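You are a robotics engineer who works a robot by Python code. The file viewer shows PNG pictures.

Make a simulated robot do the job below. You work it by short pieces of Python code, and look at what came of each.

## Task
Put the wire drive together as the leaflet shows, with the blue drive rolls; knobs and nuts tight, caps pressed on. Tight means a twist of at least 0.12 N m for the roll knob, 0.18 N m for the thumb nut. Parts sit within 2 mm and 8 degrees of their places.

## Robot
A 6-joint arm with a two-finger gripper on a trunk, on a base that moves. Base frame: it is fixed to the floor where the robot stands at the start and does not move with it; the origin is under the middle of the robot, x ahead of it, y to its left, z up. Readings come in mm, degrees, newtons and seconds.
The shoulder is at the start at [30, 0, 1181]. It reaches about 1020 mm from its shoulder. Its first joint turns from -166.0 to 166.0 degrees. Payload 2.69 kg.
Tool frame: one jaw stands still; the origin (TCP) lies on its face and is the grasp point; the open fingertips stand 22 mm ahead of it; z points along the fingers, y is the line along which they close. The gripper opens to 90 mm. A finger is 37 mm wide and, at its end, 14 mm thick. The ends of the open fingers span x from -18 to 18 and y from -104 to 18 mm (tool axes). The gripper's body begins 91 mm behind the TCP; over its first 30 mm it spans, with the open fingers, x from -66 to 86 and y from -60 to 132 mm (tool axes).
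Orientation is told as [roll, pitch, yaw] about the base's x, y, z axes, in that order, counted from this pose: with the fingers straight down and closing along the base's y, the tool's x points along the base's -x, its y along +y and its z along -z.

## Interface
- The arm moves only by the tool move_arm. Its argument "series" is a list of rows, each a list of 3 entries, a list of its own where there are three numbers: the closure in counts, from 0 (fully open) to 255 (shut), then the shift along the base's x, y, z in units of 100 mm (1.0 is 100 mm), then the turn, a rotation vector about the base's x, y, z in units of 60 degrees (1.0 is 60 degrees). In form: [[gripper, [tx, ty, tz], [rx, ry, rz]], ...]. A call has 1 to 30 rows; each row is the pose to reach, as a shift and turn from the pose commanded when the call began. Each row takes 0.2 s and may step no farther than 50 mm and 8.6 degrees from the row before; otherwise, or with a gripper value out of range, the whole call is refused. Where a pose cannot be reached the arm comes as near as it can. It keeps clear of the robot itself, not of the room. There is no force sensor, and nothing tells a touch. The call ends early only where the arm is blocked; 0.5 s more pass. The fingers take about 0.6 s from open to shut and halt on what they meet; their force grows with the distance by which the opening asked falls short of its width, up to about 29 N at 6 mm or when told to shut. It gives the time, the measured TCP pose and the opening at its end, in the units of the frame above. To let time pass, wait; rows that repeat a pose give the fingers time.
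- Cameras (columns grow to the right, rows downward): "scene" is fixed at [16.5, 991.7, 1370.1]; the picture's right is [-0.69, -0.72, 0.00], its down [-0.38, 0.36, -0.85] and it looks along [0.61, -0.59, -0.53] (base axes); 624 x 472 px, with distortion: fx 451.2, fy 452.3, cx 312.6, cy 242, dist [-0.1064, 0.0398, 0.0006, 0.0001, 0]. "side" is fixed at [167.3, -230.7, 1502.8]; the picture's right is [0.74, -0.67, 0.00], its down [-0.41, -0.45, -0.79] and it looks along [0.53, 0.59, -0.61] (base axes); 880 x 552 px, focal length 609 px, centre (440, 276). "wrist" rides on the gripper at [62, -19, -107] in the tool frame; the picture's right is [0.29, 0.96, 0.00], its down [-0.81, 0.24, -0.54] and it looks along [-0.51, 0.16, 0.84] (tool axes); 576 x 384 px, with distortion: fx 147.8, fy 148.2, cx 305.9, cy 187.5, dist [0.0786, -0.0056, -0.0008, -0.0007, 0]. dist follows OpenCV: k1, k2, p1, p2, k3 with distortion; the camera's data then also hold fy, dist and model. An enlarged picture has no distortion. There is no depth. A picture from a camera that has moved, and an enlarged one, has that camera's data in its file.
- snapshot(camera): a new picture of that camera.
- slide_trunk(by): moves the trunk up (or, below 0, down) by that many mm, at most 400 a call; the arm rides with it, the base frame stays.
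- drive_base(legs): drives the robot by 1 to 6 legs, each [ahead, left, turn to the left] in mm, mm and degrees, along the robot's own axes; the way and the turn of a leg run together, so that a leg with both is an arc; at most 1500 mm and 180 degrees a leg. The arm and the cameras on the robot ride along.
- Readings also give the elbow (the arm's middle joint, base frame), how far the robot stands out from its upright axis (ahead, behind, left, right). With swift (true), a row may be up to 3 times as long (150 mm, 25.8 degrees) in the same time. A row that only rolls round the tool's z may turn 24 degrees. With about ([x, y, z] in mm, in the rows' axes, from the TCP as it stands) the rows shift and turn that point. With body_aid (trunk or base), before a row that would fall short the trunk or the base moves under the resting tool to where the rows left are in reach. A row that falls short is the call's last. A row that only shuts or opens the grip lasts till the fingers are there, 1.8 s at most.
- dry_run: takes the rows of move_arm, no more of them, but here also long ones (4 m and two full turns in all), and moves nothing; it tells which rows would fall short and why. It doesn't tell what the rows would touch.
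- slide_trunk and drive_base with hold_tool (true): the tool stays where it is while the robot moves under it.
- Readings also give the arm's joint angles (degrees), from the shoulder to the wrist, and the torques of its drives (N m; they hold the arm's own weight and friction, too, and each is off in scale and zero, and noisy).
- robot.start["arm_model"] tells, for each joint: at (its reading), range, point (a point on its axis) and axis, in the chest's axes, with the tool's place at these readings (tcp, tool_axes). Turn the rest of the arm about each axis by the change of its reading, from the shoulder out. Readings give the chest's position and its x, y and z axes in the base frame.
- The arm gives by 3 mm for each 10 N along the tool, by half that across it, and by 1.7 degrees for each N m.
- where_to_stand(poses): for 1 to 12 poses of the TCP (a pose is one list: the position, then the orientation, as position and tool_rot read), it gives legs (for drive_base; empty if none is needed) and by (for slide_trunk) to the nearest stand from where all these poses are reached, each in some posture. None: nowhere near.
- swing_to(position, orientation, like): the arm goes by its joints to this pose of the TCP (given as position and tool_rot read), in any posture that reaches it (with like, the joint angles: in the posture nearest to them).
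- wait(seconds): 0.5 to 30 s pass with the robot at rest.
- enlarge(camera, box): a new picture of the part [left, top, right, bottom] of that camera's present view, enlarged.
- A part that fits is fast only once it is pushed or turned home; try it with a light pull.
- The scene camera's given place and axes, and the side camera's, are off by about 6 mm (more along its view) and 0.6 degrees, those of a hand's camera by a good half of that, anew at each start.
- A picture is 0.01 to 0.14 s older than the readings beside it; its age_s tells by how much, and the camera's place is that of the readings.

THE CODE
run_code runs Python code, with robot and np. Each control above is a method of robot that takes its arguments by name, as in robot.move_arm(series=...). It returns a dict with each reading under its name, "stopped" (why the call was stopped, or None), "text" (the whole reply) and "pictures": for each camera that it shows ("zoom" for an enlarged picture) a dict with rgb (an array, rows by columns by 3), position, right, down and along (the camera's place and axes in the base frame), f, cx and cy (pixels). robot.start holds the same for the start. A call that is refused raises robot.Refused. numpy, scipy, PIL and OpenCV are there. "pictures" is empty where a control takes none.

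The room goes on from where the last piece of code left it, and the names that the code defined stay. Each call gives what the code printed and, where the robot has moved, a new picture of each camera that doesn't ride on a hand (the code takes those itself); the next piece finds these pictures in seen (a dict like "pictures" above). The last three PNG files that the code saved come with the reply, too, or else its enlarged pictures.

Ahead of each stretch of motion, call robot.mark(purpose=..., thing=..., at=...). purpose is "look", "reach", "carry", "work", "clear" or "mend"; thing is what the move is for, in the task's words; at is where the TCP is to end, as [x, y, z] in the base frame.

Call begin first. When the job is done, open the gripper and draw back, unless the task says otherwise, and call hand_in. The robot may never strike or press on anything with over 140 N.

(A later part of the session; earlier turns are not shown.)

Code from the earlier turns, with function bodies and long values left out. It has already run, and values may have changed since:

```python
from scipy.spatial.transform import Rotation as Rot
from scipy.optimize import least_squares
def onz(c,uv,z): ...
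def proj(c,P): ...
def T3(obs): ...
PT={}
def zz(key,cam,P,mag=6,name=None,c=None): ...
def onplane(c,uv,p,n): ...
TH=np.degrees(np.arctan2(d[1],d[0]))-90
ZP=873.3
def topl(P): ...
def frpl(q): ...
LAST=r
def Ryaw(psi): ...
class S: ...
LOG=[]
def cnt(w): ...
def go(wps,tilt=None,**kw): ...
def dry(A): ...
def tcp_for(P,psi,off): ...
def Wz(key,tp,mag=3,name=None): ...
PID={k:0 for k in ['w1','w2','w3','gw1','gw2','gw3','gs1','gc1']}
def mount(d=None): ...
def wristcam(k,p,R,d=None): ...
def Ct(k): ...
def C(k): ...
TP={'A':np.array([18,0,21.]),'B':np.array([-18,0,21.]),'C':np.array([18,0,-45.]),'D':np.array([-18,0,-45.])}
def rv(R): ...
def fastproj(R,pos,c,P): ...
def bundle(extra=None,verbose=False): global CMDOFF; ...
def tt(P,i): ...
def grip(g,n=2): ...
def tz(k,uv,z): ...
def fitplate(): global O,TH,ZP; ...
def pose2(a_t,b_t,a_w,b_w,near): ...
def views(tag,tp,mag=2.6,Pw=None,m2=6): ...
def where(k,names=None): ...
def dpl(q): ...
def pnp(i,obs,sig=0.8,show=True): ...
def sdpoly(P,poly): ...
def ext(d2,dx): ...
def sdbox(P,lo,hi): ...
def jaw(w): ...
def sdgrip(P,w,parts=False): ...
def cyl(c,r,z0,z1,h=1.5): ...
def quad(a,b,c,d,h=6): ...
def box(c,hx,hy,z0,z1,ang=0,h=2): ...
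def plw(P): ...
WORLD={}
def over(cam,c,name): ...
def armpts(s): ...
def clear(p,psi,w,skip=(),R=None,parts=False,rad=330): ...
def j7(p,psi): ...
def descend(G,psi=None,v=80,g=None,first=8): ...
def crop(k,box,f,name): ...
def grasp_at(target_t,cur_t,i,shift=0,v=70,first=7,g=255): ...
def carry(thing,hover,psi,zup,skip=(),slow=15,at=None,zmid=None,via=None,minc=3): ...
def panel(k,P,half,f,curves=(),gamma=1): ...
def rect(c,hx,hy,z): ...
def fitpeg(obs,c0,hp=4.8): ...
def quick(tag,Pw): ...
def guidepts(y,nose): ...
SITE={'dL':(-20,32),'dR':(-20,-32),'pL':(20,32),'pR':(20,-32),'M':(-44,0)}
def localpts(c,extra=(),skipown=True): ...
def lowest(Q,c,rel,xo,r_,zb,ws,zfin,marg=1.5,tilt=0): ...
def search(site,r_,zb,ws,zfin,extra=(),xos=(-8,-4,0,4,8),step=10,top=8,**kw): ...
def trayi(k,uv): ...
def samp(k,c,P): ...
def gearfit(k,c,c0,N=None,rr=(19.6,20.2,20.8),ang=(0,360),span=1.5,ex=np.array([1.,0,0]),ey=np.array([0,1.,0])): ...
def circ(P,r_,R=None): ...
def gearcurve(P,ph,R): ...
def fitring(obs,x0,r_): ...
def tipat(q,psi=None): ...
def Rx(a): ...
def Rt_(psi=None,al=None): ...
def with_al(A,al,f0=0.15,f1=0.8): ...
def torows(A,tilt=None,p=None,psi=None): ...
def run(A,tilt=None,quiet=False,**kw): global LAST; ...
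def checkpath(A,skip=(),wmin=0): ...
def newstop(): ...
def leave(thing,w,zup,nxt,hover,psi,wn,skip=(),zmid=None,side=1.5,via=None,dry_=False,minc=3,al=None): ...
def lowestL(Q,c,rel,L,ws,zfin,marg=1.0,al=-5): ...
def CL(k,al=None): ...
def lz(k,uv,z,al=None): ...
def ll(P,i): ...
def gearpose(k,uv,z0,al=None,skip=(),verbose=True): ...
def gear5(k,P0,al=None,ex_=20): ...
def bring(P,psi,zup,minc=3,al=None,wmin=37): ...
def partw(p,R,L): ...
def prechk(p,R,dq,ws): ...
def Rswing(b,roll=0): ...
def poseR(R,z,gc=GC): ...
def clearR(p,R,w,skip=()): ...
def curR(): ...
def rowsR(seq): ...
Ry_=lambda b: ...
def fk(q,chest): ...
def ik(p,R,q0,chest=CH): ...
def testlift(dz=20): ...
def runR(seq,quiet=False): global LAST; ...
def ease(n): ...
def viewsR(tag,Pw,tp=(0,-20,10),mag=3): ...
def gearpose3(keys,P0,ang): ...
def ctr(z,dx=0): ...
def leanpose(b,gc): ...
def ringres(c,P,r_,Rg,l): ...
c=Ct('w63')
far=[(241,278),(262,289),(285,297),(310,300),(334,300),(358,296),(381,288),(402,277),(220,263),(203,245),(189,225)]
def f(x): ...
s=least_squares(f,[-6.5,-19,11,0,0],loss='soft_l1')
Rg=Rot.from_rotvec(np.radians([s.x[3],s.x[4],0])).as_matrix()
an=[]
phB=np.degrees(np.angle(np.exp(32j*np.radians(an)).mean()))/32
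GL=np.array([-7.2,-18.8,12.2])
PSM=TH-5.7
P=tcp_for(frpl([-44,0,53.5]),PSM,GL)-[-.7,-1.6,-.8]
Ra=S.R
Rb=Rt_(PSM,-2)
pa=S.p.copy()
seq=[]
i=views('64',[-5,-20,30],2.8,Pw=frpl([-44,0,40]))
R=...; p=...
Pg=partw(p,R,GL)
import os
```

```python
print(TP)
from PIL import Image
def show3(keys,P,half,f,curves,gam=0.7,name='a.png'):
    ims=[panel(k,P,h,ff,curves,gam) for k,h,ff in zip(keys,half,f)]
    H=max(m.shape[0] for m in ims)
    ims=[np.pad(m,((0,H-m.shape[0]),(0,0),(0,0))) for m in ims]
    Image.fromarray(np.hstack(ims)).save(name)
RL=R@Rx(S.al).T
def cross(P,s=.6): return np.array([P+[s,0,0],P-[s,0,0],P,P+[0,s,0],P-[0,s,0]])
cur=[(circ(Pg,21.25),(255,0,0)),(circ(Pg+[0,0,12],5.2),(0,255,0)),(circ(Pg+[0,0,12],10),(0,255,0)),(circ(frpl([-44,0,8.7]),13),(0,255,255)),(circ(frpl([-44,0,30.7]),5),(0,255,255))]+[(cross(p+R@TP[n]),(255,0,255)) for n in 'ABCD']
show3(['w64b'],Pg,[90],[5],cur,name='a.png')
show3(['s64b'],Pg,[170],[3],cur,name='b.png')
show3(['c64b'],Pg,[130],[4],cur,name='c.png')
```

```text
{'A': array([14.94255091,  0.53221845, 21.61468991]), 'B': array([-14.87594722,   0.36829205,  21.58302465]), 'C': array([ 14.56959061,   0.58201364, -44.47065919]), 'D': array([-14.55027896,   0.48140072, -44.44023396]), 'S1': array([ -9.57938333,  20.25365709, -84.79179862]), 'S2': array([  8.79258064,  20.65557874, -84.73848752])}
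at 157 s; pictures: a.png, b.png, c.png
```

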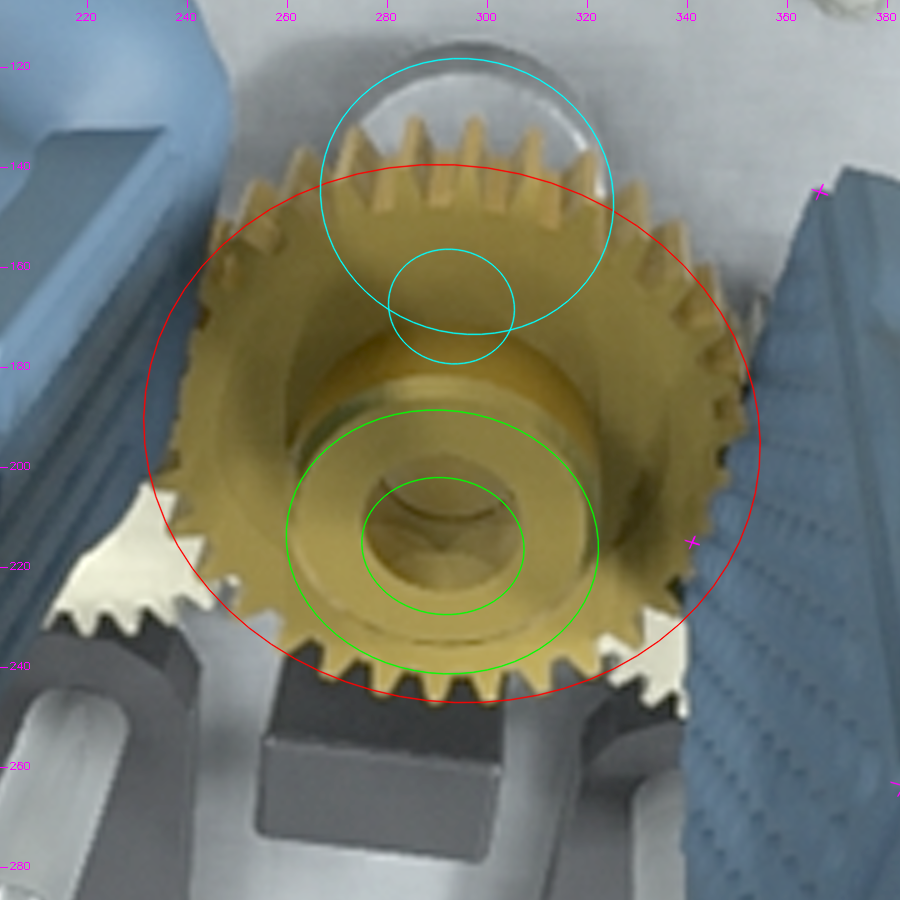

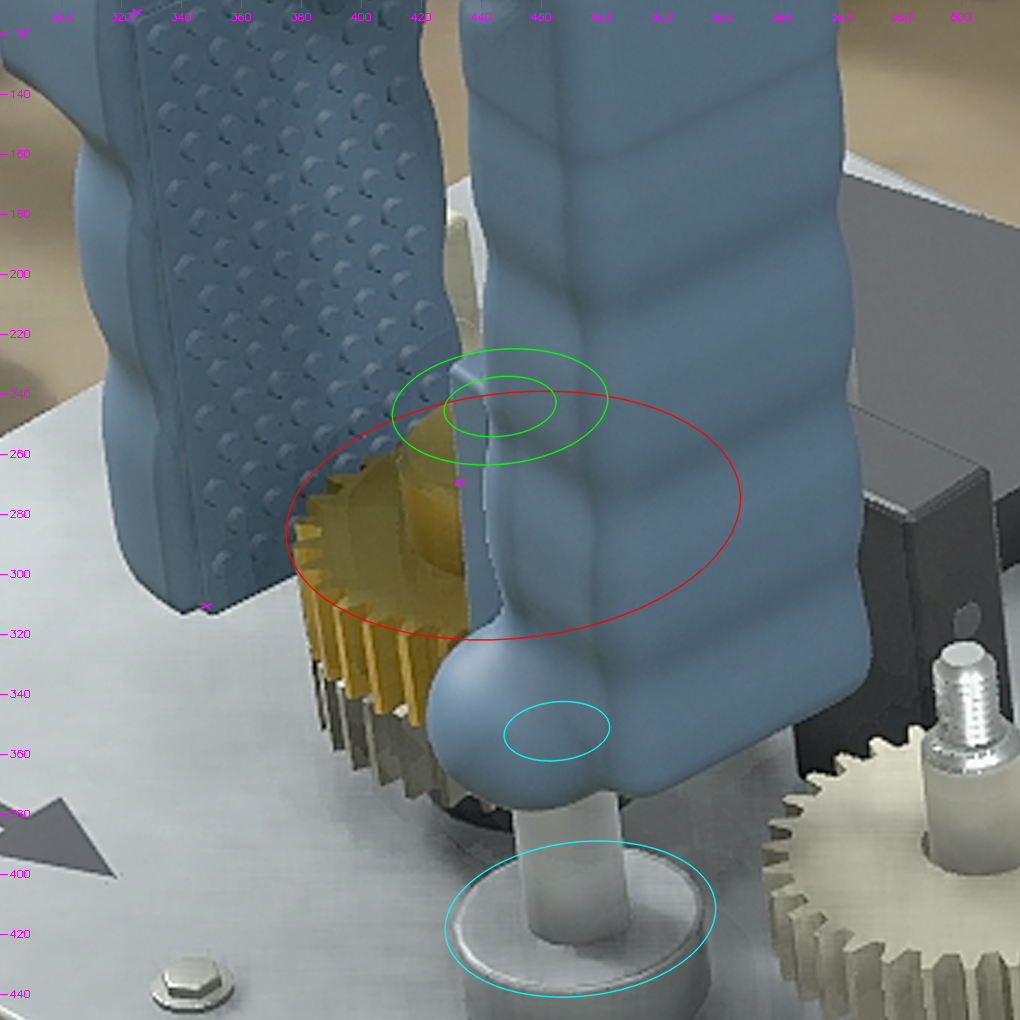

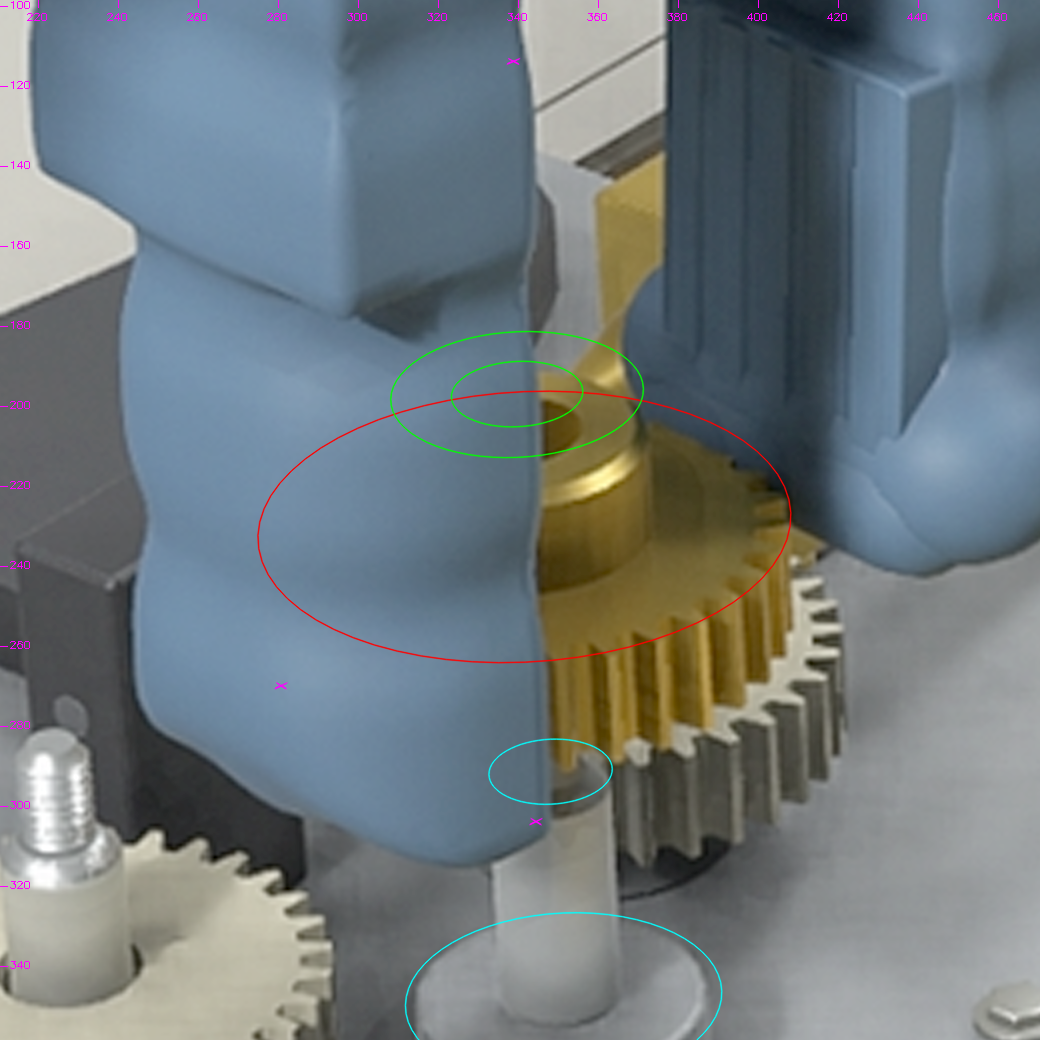

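```python
p,R=pnp(i,[('w64','scr2',(230,87)),('w64','scr1',(378,115)),('w64','arrow',(418,144)),('w64','pinR',(198,320)),('w64','smR',(212,349)),('w64','smL',(321,360)),('s64b','A',(347,312)),('s64b','C',(324,112)),('c64b','A',(346,305))])
Pg=partw(p,R,GL); print(topl(Pg))
r_=T3({'w64b':(291.3,211),'c64b':(339.5,205.5)}); print(r_)
H=r_[0] if isinstance(r_,tuple) else r_
print(topl(H), ll(H,i))
for z in (62,63,64,65): print(z, topl(onz(C('w64b'),(291.3,211),ZP+z)).round(2), topl(onz(C('c64b'),(339.5,205.5),ZP+z)).round(2))
print(topl(PT['shM']))
print(LAST['joint torques'],LAST['width'])
```

```text
pose-cmd [-1.6   0.03  0.89] [2.2  0.09 0.07] res [-0.2  0.7 -0.3  1.7  0.2 -0.8 -1.  -0.  -0.1  0.4  0.8  1.9  0.8 -1.4
  0.3  0.6 -1.1 -1. ]
[-44.58881086   1.79799876  55.13275919]
(array([611.90666598, 531.75954382, 938.77307702]), [np.float64(0.17600632277565204), np.float64(0.1760063227757571)])
[-44.19928744   1.71190219  63.73094048] [ -7.60353108 -18.81724116   3.60205095]
62 [-43.33   1.67  62.  ] [-41.91  -0.53  62.  ]
63 [-43.94   1.66  63.  ] [-43.09   0.74  63.  ]
64 [-44.56   1.65  64.  ] [-44.27   2.01  64.  ]
65 [-45.17   1.63  65.  ] [-45.46   3.27  65.  ]
[-43.82281082  -0.18747989  30.58644214]
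[0.26, -19.79, 0.11, -6.28, 0.13, -0.14, -0.05] 37.0
at 157 s; pictures: none, as the robot has not moved
```

```python
dq=np.array([0.4,-1.75*0.9,-(45.1-27.5)])
prechk(p,R,[0.4,-1.75,-(45.1-20.5)],[38.2,43,46])
G=S.p+dpl(dq)
robot.mark(purpose='carry',thing='brass gear',at=np.round(G+[0,0,-7]).tolist())
r=run(descend(G,v=35,first=6))
i=views('65',[-7,-19,15])
```

```text
[(38.2, (2.1, 'on_dL', 0)), (43, (2.1, 'on_dL', 0)), (46, (2.1, 'on_dL', 0))]
t 158.2 cmd [605.4 548.5 923.9] 3.5 -2.0 255 | err [-0.9 -0.8 -0.4] rot [2.4, 0.1, 3.5] w 37.0 tq [1.49, -20.76, 0.26, -5.14, -0.12, -0.09, -0.03] j7 14.6
at 158 s; pictures: scene, side, a.png, b.png, c.png
```

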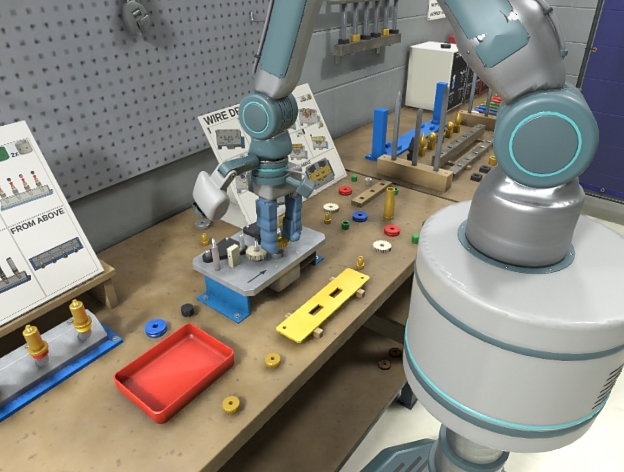

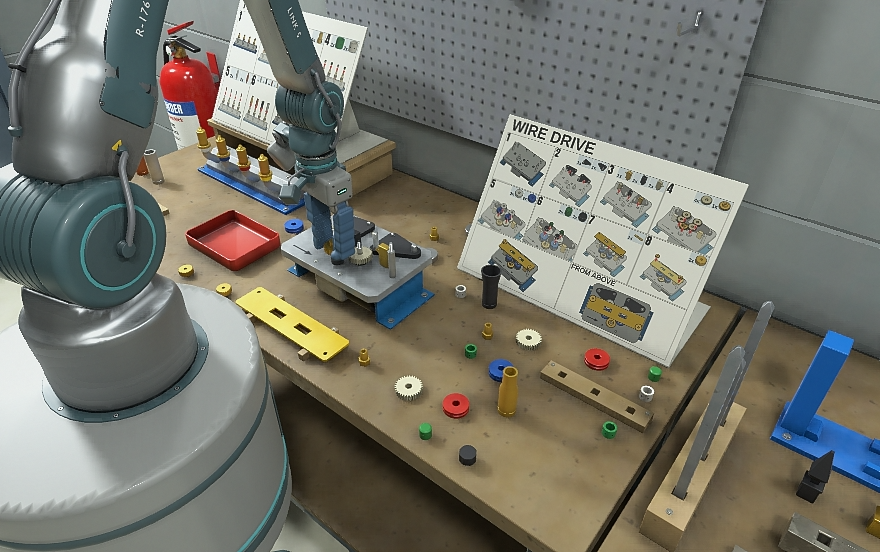

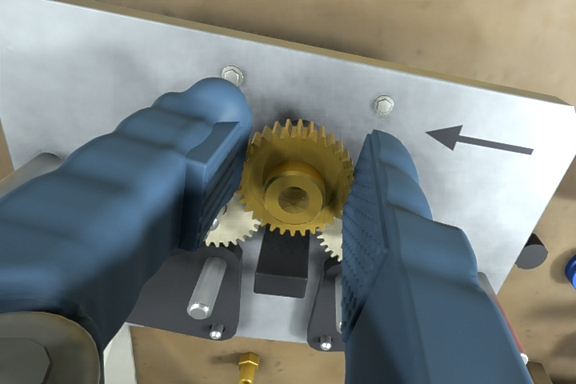

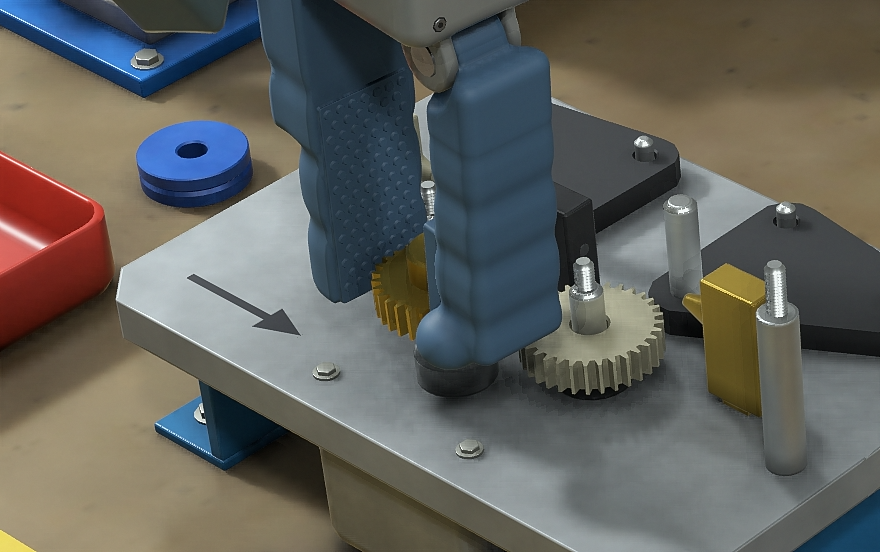

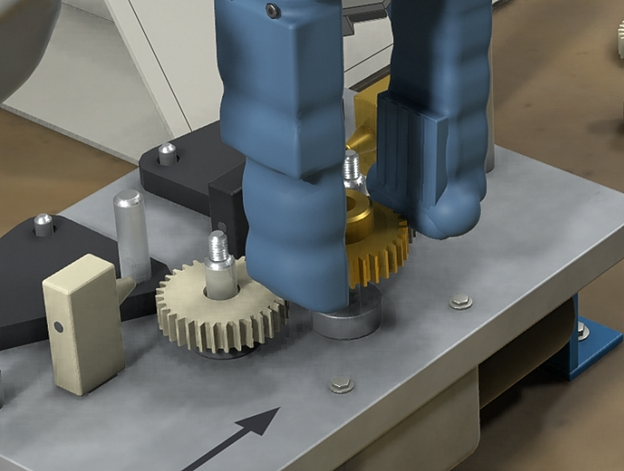

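```python
p,R=pnp(i,[('w65','scr2',(232,75)),('w65','scr1',(384,104)),('w65','arrow',(426,132)),('w65','pinR',(199,311)),('w65','smR',(216,333)),('w65','smL',(326,344)),('s65','A',(341,302)),('c65','A',(346,306))])
Pg=partw(p,R,GL); print(topl(Pg))
r_=T3({'w65':(293,200.5),'c65':(339.5,206)}); H=r_[0]; print(topl(H), ll(H,i),r_[1])
for l in LOG[-8:]: print(np.round(l[0],1),l[5],l[6])
```

```text
pose-cmd [-1.64 -0.26 -0.54] [2.26 0.03 0.05] res [ 0.   0.9 -0.1  0.9 -1.2 -0.8  0.2  1.  -0.4  1.5 -0.5  1.9  2.2 -0.6
 -1.1 -4.4]
[-44.26625708  -0.04504947  36.0919049 ]
[-43.11529968  -0.42117847  43.44017884] [ -8.3961868  -19.02727019   4.85283788] [np.float64(0.2116397564240189), np.float64(0.21163975642380858)]
[621.2 533.3 943.6] 0.0 [-0.47, -19.03, 0.09, -5.98, -0.08, -0.28, 0.02]
[787.1 723.5 848.2] 52.1 [-0.53, -31.68, 0.02, -8.94, 0.01, -0.12, 0.01]
[782.4 722.3 826. ] 37.6 [-0.06, -29.99, 0.04, -8.23, 0.03, -0.04, -0.02]
[782.4 722.3 846. ] 37.6 [-0.28, -31.74, 0.25, -9.44, 0.02, 0.04, -0.01]
[675.4 425.6 971.8] 37.6 [0.12, -21.12, 0.09, -7.2, 0.14, -0.08, -0.03]
[675.6 427.9 949.4] 37.6 [-0.6, -17.0, 0.21, -5.19, 0.21, -0.02, -0.02]
[675.6 427.9 949.4] 51.8 [-0.66, -21.66, 0.07, -6.2, -0.09, -0.14, 0.03]
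[605.4 548.5 923.9] 37.0 [1.49, -20.76, 0.26, -5.14, -0.12, -0.09, -0.03]
at 158 s; pictures: none, as the robot has not moved
```

```python
Hh=partw(p,R,[-7.6,-18.8,3.6])
cur=[(circ(Pg,21.25),(255,0,0)),(circ(Hh,5.2),(0,255,0)),(circ(frpl([-44,0,8.7]),12),(0,255,255)),(circ(frpl([-44,0,30.7]),5),(0,255,255))]+[(cross(p+R@TP[n]),(255,0,255)) for n in 'ABCD']
show3(['w65'],Pg,[90],[5],cur,name='a.png')
show3(['s65'],Pg,[150],[3],cur,name='b.png')
show3(['c65'],Pg,[110],[4],cur,name='c.png')
```

```text
at 158 s; pictures: a.png, b.png, c.png
```

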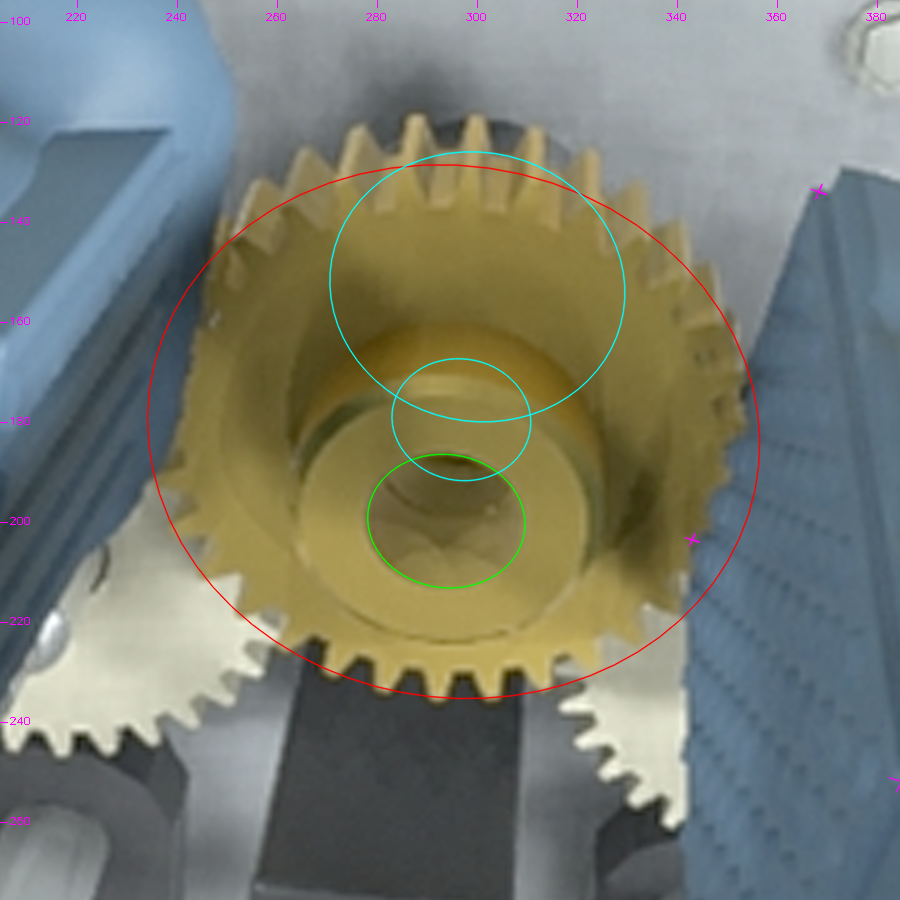

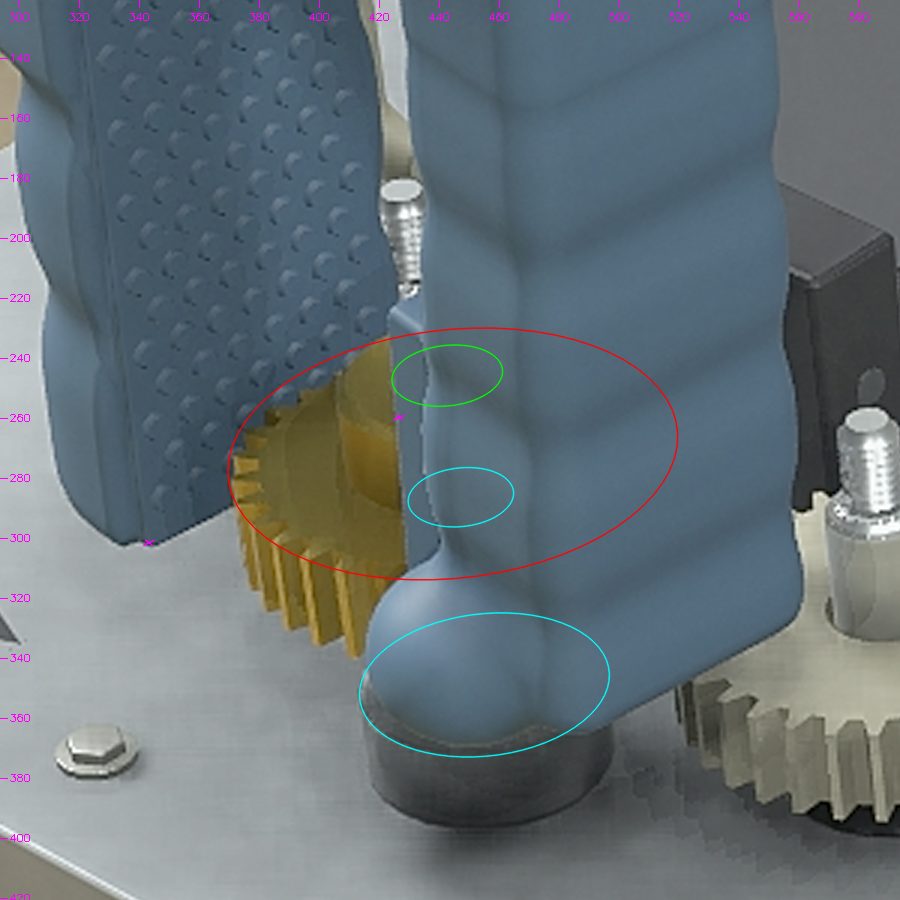

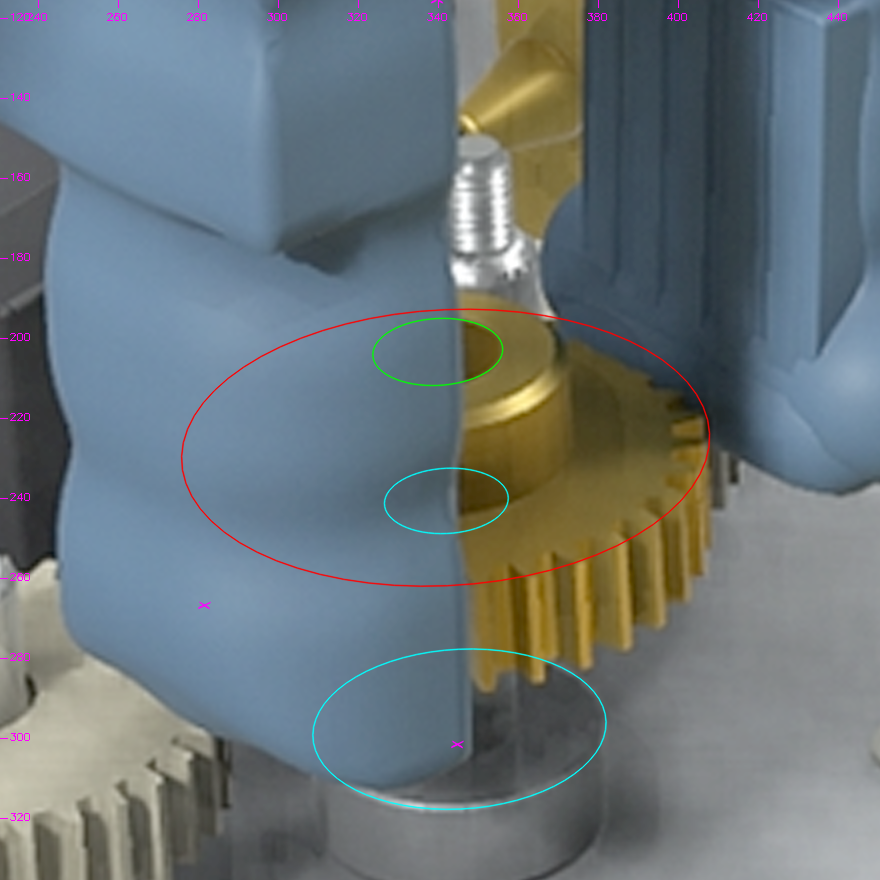

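```python
prechk(p,R,[0.2,0,-5.6],[38.2,43,46])
G=S.p+dpl([0.2,0,-5.6])
r=go([(G,S.psi,255,25)])
robot.mark(purpose='clear',thing='brass gear',at=np.round(G).tolist())
r=run([np.r_[G,S.psi,cnt(44)],np.r_[G+Ryaw(S.psi)@[0,1.2,0],S.psi,cnt(44)]])
i=views('66',[-7,-19,25])
```

```text
[(38.2, (2.1, 'on_dL', 0)), (43, (2.1, 'on_dL', 0)), (46, (2.1, 'on_dL', 0))]
t 158.9 cmd [605.6 548.6 918.3] 3.5 -2.0 255 | err [-1.  -0.9  0.7] rot [2.4, 0.1, 3.5] w 37.0 tq [0.41, -20.51, 0.05, -4.77, -0.1, -0.13, -0.03] j7 14.4
t 160.2 cmd [605.5 549.8 918.3] 3.5 -2.0 130 | err [-0.6 -0.3 -0.7] rot [2.4, 0.1, 3.5] w 44.0 tq [0.54, -19.98, 0.02, -4.62, 0.02, -0.05, -0.05] j7 14.5
at 160 s; pictures: scene, side, a.png, b.png, c.png
```

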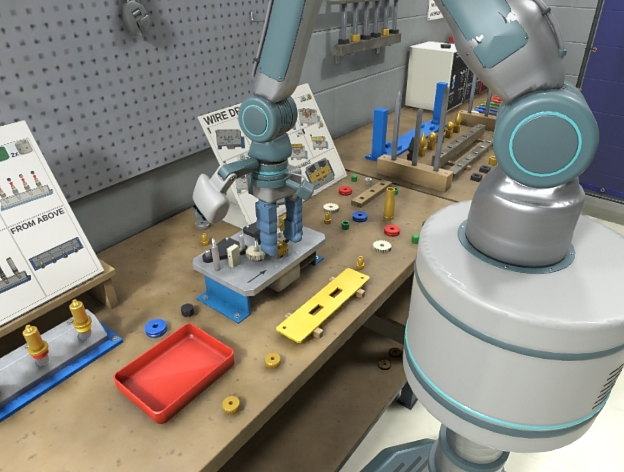

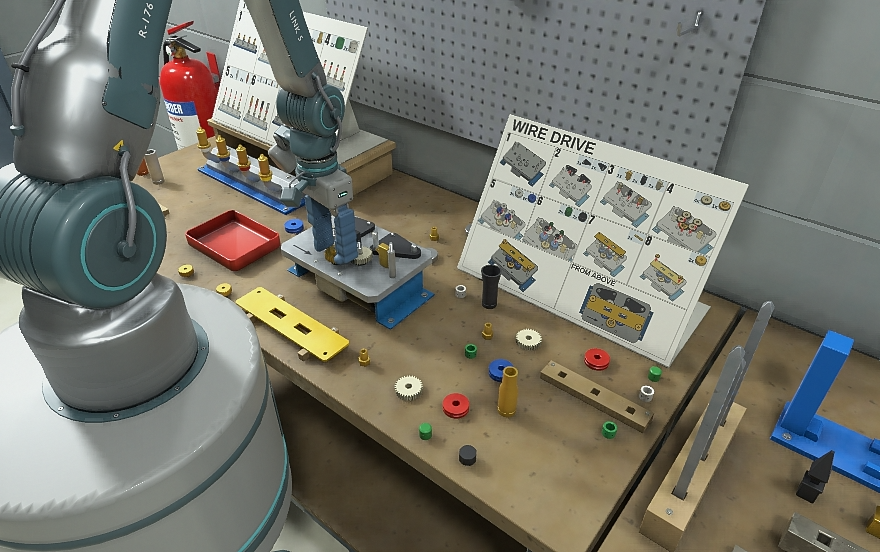

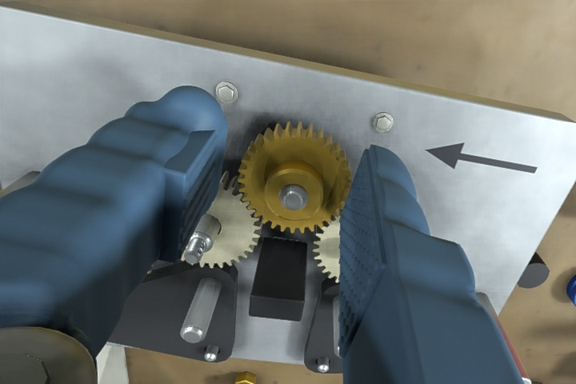

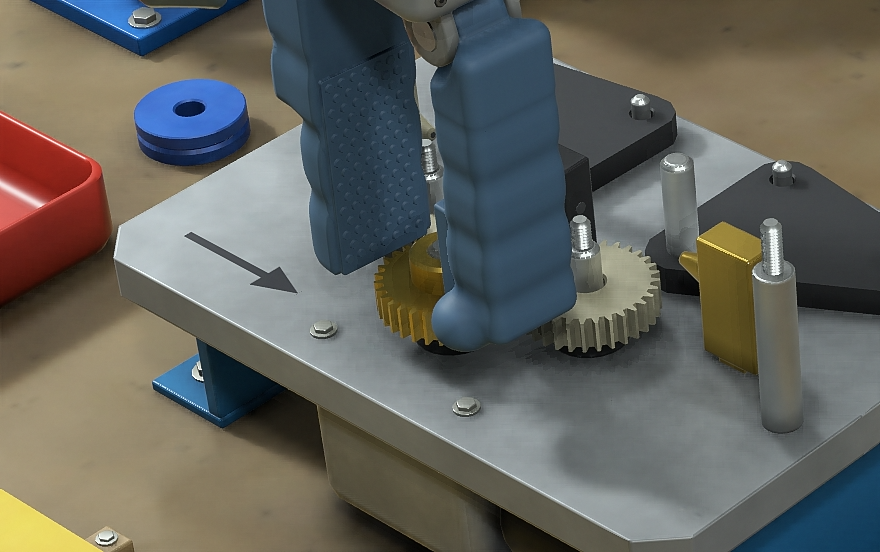

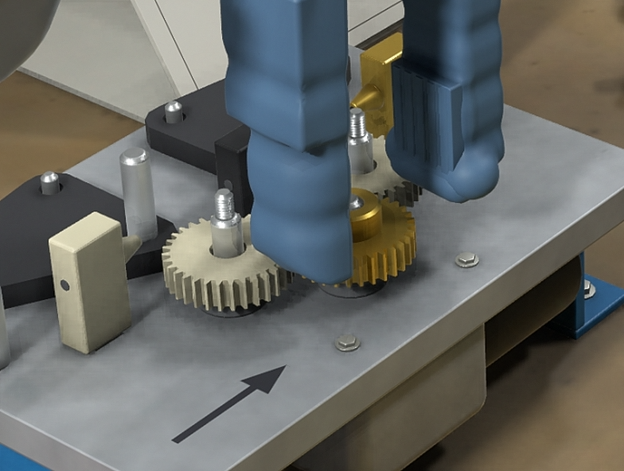

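```python
WORLD['on_M']=plw(np.vstack([cyl(SITE['M'],21.2,8.7,18.7),cyl(SITE['M'],10,18.7,28)]))
for site in ['pL','pR']:
    Q=localpts(SITE[site]) if False else None
```

```text
(c, extra=(), skipown=True)
at 160 s; pictures: none, as the robot has not moved
```

```python
def table(site,L0,ws,zfin,rels,xos,al=-5,extra=(),marg=1.5):
    c=np.array(SITE[site],float); Q=localpts(c,extra)
    print(site,'xo',xos)
    for rel in rels: print(rel,[round(lowestL(Q,c,rel,[xo,L0[0],L0[1]],ws,zfin,marg,al),1) for xo in xos])
xs=[0,4,6,8,9,10]
table('pL',(-18.0,25.7),[38.8,43],8.7,[-10,-4,0,4,8,12,16,24],xs)
gp=plw(cyl(SITE['pL'],21.2,8.7,18.7))
table('pR',(-18.0,25.7),[38.8,43],8.7,[-16,-10,-4,0,4,8,12,16,24],xs,extra=[gp])
```

```text
pL xo [0, 4, 6, 8, 9, 10]
-10 [38.2, 38.2, 38.2, 37.6, 37.1, 36.5]
-4 [38.2, 37.6, 37.1, 35.4, 34.2, 33.1]
0 [38.2, 36.5, 34.8, 32.5, 30.3, 8.7]
4 [37.6, 34.8, 34.8, 33.1, 8.7, 8.7]
8 [35.9, 33.7, 33.7, 33.7, 33.7, 33.1]
12 [34.2, 33.1, 33.1, 33.1, 33.1, 33.1]
16 [32.0, 32.0, 32.0, 32.0, 32.0, 32.0]
24 [31.4, 31.4, 31.4, 31.4, 31.4, 31.4]
pR xo [0, 4, 6, 8, 9, 10]
-16 [38.2, 38.2, 38.2, 38.2, 38.2, 38.2]
-10 [38.2, 38.2, 38.2, 37.6, 37.1, 36.5]
-4 [38.2, 37.6, 37.1, 35.4, 34.2, 33.1]
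0 [38.2, 37.6, 34.8, 32.5, 30.3, 8.7]
4 [37.6, 37.6, 37.6, 33.7, 8.7, 8.7]
8 [37.6, 37.6, 37.6, 37.6, 37.1, 35.4]
12 [37.6, 37.6, 37.6, 37.6, 37.6, 37.6]
16 [37.6, 37.6, 37.6, 37.6, 37.6, 37.6]
24 [37.6, 37.6, 37.6, 37.6, 37.6, 37.6]
at 160 s; pictures: none, as the robot has not moved
```

```python
def clr(Q,c,rel,L,ws,z,al=-5,det=False):
    t=Rx(al).T@np.array(L,float); R_=Ryaw(rel)@Rx(al); t0=np.array([c[0],c[1],z])-R_@t
    T=(Q-t0)@R_; m=(np.abs(T[:,0])<36)&(T[:,2]<35)&(T[:,1]<42)
    best=(99,)
    for w in ws:
        d=sdgrip(T[m],w,True)[:3]
        if d.min()<best[0]:
            j,k=np.unravel_index(d.argmin(),d.shape); best=(round(float(d.min()),1),int(j),w,Q[m][k].round(0).tolist())
    return best if det else best[0]
def cmap(site,L0,ws,zs,rels,xos,al=-5,extra=()):
    c=np.array(SITE[site],float); Q=localpts(c,extra)
    print(site,'xo',xos)
    for rel in rels: print(rel,[min(clr(Q,c,rel,[xo,L0[0],L0[1]],ws,z,al) for z in zs) for xo in xos])
    return Q,c
xs=[7,8,9,10,11,12,13]
Q,c=cmap('pL',(-18.0,25.7),[38.8,42],[8.7,15,22,30],[-8,-4,-2,0,2,4,6,8],xs)
for rel,xo in [(2,10),(0,11),(0,12),(4,9)]: print(rel,xo,[clr(Q,c,rel,[xo,-18,25.7],[38.8,42],z,det=True) for z in (8.7,22)])
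Q,c=cmap('pR',(-18.0,25.7),[38.8,42],[8.7,15,22,30],[-8,-4,-2,0,2,4,6,8],xs,extra=[gp])
for rel,xo in [(2,10),(0,11),(0,12),(4,9)]: print(rel,xo,[clr(Q,c,rel,[xo,-18,25.7],[38.8,42],z,det=True) for z in (8.7,22)])
```

```text
pL xo [7, 8, 9, 10, 11, 12, 13]
-8 [-6.0, -5.0, -4.0, -3.0, -2.0, -1.0, -0.0]
-4 [-3.6, -2.6, -1.6, -0.7, 0.3, 1.3, 2.3]
-2 [-2.5, -1.5, -0.5, 0.5, 1.5, 2.5, 3.5]
0 [-1.3, -0.3, 0.7, 1.7, 2.7, 3.7, 4.0]
2 [-0.2, 0.8, 1.8, 2.8, 3.8, 4.0, 4.0]
4 [0.1, 1.1, 2.1, 3.1, 4.0, 4.0, 4.0]
6 [-1.0, -0.1, 0.8, 1.8, 2.8, 3.8, 4.0]
8 [-2.1, -1.3, -0.3, 0.5, 1.5, 2.5, 3.5]
2 10 [(2.8, 2, 38.8, [6.0, 1.0, 23.0]), (2.8, 2, 38.8, [6.0, 1.0, 37.0])]
0 11 [(2.7, 2, 38.8, [6.0, 1.0, 23.0]), (2.7, 2, 38.8, [6.0, 1.0, 37.0])]
0 12 [(3.7, 2, 38.8, [6.0, 1.0, 23.0]), (3.7, 2, 38.8, [6.0, 1.0, 37.0])]
4 9 [(2.1, 0, 38.8, [6.0, 69.0, 40.0]), (2.1, 0, 38.8, [6.0, 69.0, 40.0])]
pR xo [7, 8, 9, 10, 11, 12, 13]
-8 [-6.0, -5.0, -4.0, -3.0, -2.0, -1.0, -0.0]
-4 [-3.7, -2.7, -1.7, -0.7, 0.3, 1.3, 2.3]
-2 [-2.5, -1.5, -0.5, 0.5, 1.5, 2.5, 3.5]
0 [-1.3, -0.3, 0.7, 1.7, 2.7, 3.6, 3.6]
2 [-0.2, 0.8, 1.8, 2.8, 3.6, 3.6, 3.6]
4 [0.2, 1.1, 2.1, 3.1, 3.6, 3.6, 3.6]
6 [-1.0, -0.1, 0.9, 1.8, 2.8, 3.6, 3.6]
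8 [-2.1, -1.2, -0.4, 0.6, 1.6, 2.6, 3.5]
2 10 [(2.8, 2, 38.8, [6.0, -64.0, 23.0]), (2.8, 2, 38.8, [6.0, -64.0, 37.0])]
0 11 [(2.7, 2, 42, [6.0, -66.0, 23.0]), (2.7, 2, 42, [6.0, -66.0, 37.0])]
0 12 [(3.6, 2, 42, [40.0, -66.0, 8.0]), (3.7, 2, 42, [6.0, -66.0, 37.0])]
4 9 [(2.1, 0, 42, [6.0, 5.0, 40.0]), (2.1, 0, 42, [6.0, 5.0, 40.0])]
at 160 s; pictures: none, as the robot has not moved
```

```python
psi=30.
Gp=tcp_for(PT['g4'],psi,[9.5,-22.3,15.7]); 
print(clear(Gp,psi,50,('g4',),R=Rt_(psi,-5)), j7(Gp,psi))
hov=Gp+[0,0,24]
A=leave('brass gear',None,ZP+100,'white gear',hov,psi,50,skip=('on_M',),zmid=ZP+85,side=0.5,al=-5,dry_=True)
```

```text
[(15.5, 'hex3', 0), (31.8, 'bnoz', 1)] -43.30566868202191
path 14 rows [(2.9, 'pins', 0, [606.0, 550.0, 923.0, 3.0]), (55.3, 'pins', 1, [606.0, 550.0, 923.0, 3.0])]
at 160 s; pictures: none, as the robot has not moved
```

```python
r=leave('brass gear',None,ZP+100,'white gear',hov,psi,50,skip=('on_M',),zmid=ZP+85,side=0.5,al=-5,minc=2.5)
i=views('67',[9.5,-22,40])
zz('s67p','side',frpl([-20,0,20]),6,'b.png'); zz('c67p','scene',frpl([-20,0,20]),6,'c.png')
```

```text
path 14 rows [(2.9, 'pins', 0, [606.0, 550.0, 923.0, 3.0]), (55.3, 'pins', 1, [606.0, 550.0, 923.0, 3.0])]
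t 164.7 cmd [767.4 243.4 849.6] 30.0 -5.0 113 | err [ 0.5 -2.1  0.1] rot [5.2, -0.1, 30.0] w 49.8 tq [-0.28, -27.95, 0.27, -6.61, 0.03, 0.11, 0.02] j7 -50.7
at 165 s; pictures: scene, side, a.png, b.png, c.png
```

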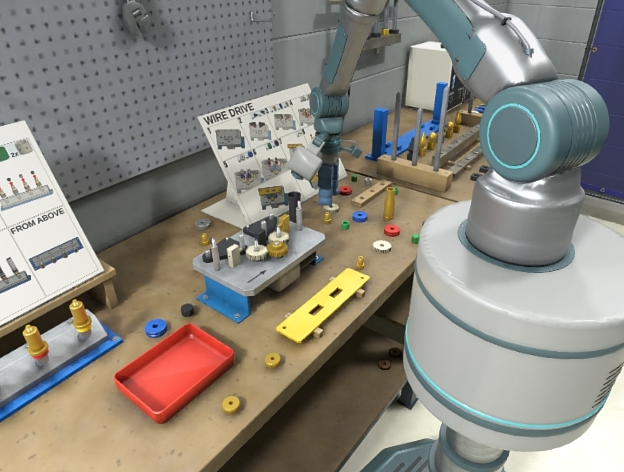

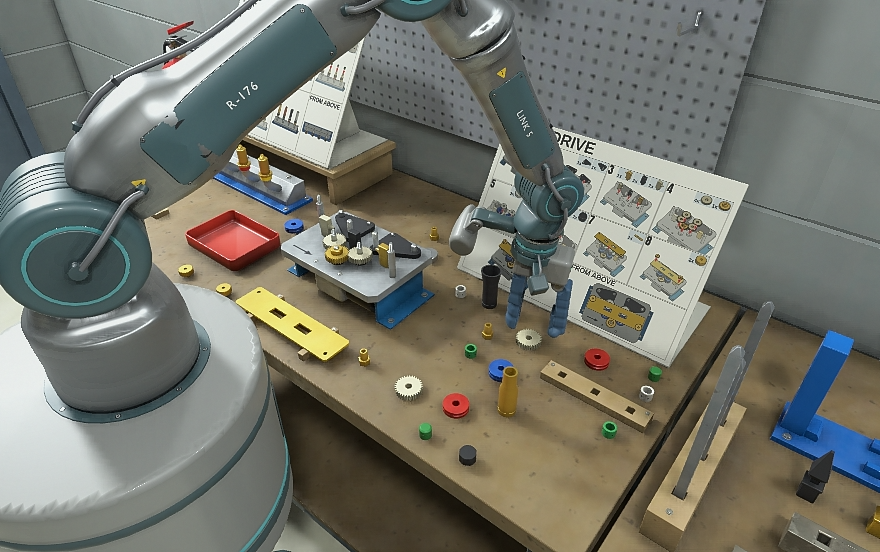

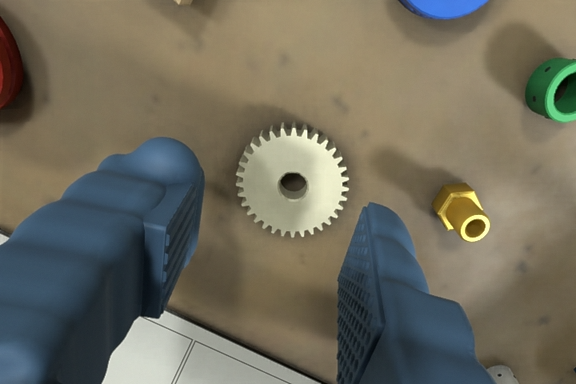

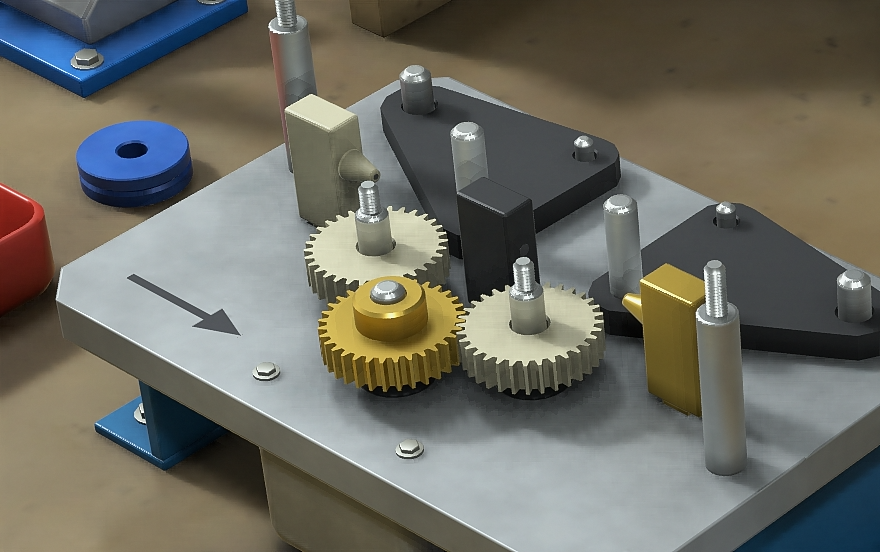

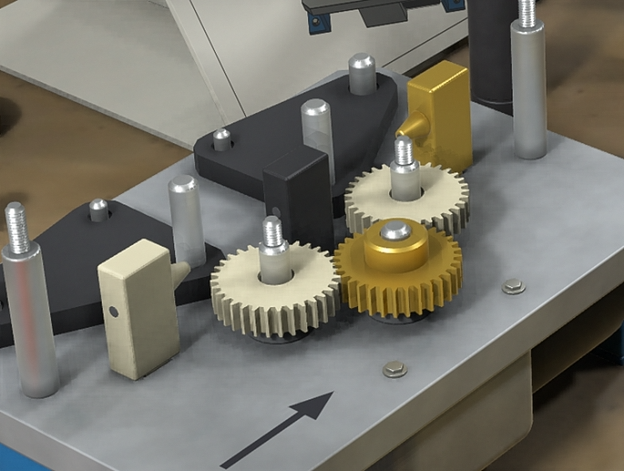

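```python
ex=dpl([1,0,0]);ey=dpl([0,1,0])
for n in ['dL','dR','M']:
    for k in ['s67p','c67p']:
        P,ph,amp=gearfit(k,C(k),frpl([*SITE[n],18.7]),32,ex=ex,ey=ey); print(n,k,topl(P).round(2),round(ph%11.25,2),round(amp,1))
P0=lz('w67',(293,185.5),15.7+24); print(P0)
x,ph=gear5('w67',P0)
cur=[(circ(frpl([*SITE[n],18.7]),21.25),(255,0,0)) for n in ['dL','dR','M']]
show3(['s67p','c67p'],frpl([-30,0,18]),[170,140],[3,3.6],cur,name='a.png')
```

```text
dL s67p [-19.78  32.38  18.7 ] 0.99 31.4
dL c67p [-19.18  31.98  18.7 ] 0.83 25.7
dR s67p [-19.94 -31.88  18.7 ] 7.57 27.8
dR c67p [-19.38 -32.47  18.7 ] 7.32 20.8
M s67p [-43.78   0.37  18.7 ] 4.81 21.5
M c67p [-4.308e+01  4.000e-02  1.870e+01] 4.44 9.0
[  9.40885495 -21.70689414  39.7       ]
w67 [  9.2  -21.73  39.33   0.14   0.2 ] rms 0.088 phase -1.46
at 165 s; pictures: none, as the robot has not moved
```

```python
A=grasp_at([9.5,-22.0,15.4],[9.25,-21.72,39.5],i,shift=3.2)
robot.mark(purpose='reach',thing='white gear',at=A[-1,:3].round().tolist())
r=run(A)
WORLD.pop('g4')
rel=3.2; psiP=TH+rel
hovP=tcp_for(frpl([*SITE['pL'],52.]),psiP,[9.5,-18.0,25.7])
robot.mark(purpose='carry',thing='white gear',at=(hovP-[0,0,43]).round().tolist())
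testlift(20)
i=views('68',[9.5,-18,16])
x,ph=gear5('w68',[9.5,-18,15.7])
```

```text
t 166.5 cmd [769.1 241.  825.5] 30.0 -5.0 255 | err [-0.7 -1.4 -2. ] rot [5.5, 0.0, 30.0] w 37.5 tq [-0.33, -27.83, 0.14, -6.7, 0.15, 0.06, -0.01] j7 -51.3
t 167.6 cmd [769.1 241.  845.5] 30.0 -5.0 255 | err [-1.1 -1.6  0.1] rot [5.5, 0.0, 30.0] w 37.5 tq [-0.43, -27.52, 0.22, -7.1, 0.03, 0.2, 0.04] j7 -51.0
w68 [  9.45 -18.4   14.17   0.49   0.19] rms 0.221 phase -1.77
at 168 s; pictures: scene, side, a.png, b.png, c.png
```

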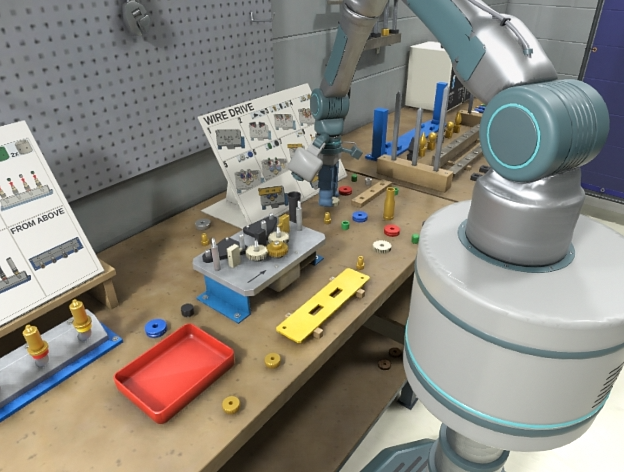

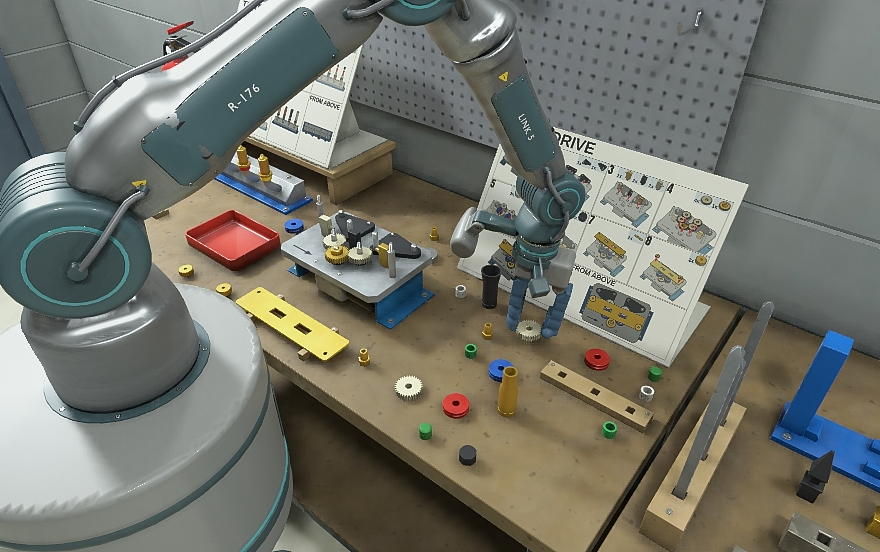

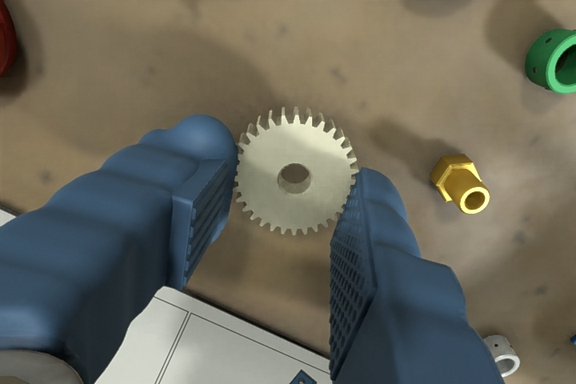

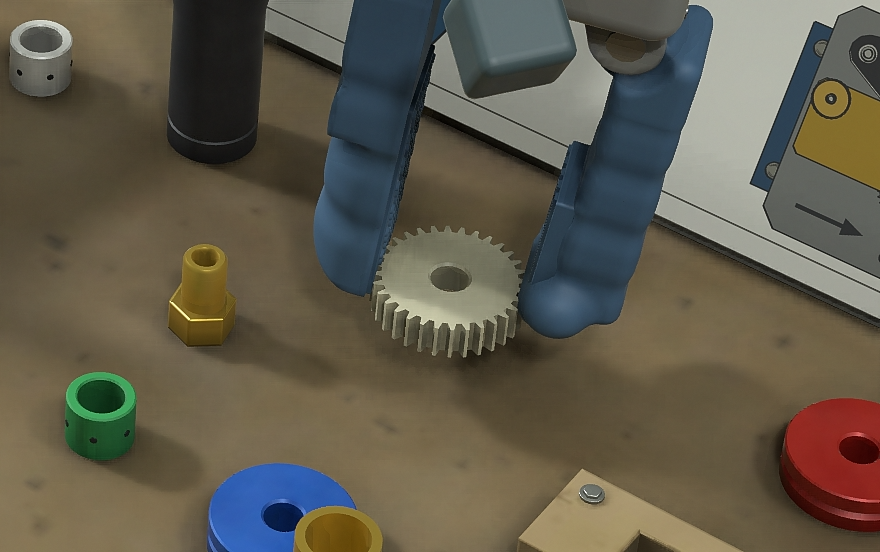

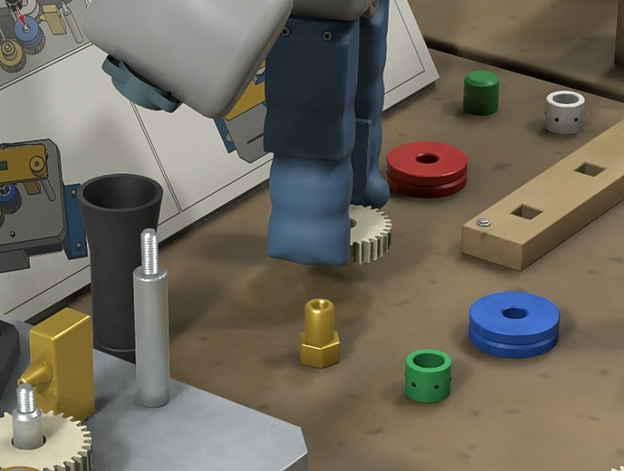

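```python
GL=np.array([9.45,-18.3,14.4]); GB=GL+[0,0,10]
hovP=tcp_for(frpl([*SITE['pL'],46.5]),psiP,GB)+[0.8,1.5,0]
r=bring(hovP,psiP,ZP+104)
i=views('69',GL)
x,ph=gear5('w69',GL)
```

```text
path 14 rows [(10.9, 'gL', 0, [677.0, 593.0, 946.0, 12.0]), (56.6, 'bnoz', 1, [769.0, 241.0, 850.0, 30.0])]
t 171.4 cmd [676.5 593.3 945.9] 12.4 -5.0 255 | err [-0.3 -0.   1.4] rot [5.4, 0.0, 12.4] w 37.5 tq [-0.26, -23.41, -0.03, -7.09, 0.08, 0.01, 0.05] j7 2.7
w69 [  9.23 -18.35  14.73   0.69  -1.06] rms 0.275 phase -1.88
at 171 s; pictures: scene, side, a.png, b.png, c.png
```

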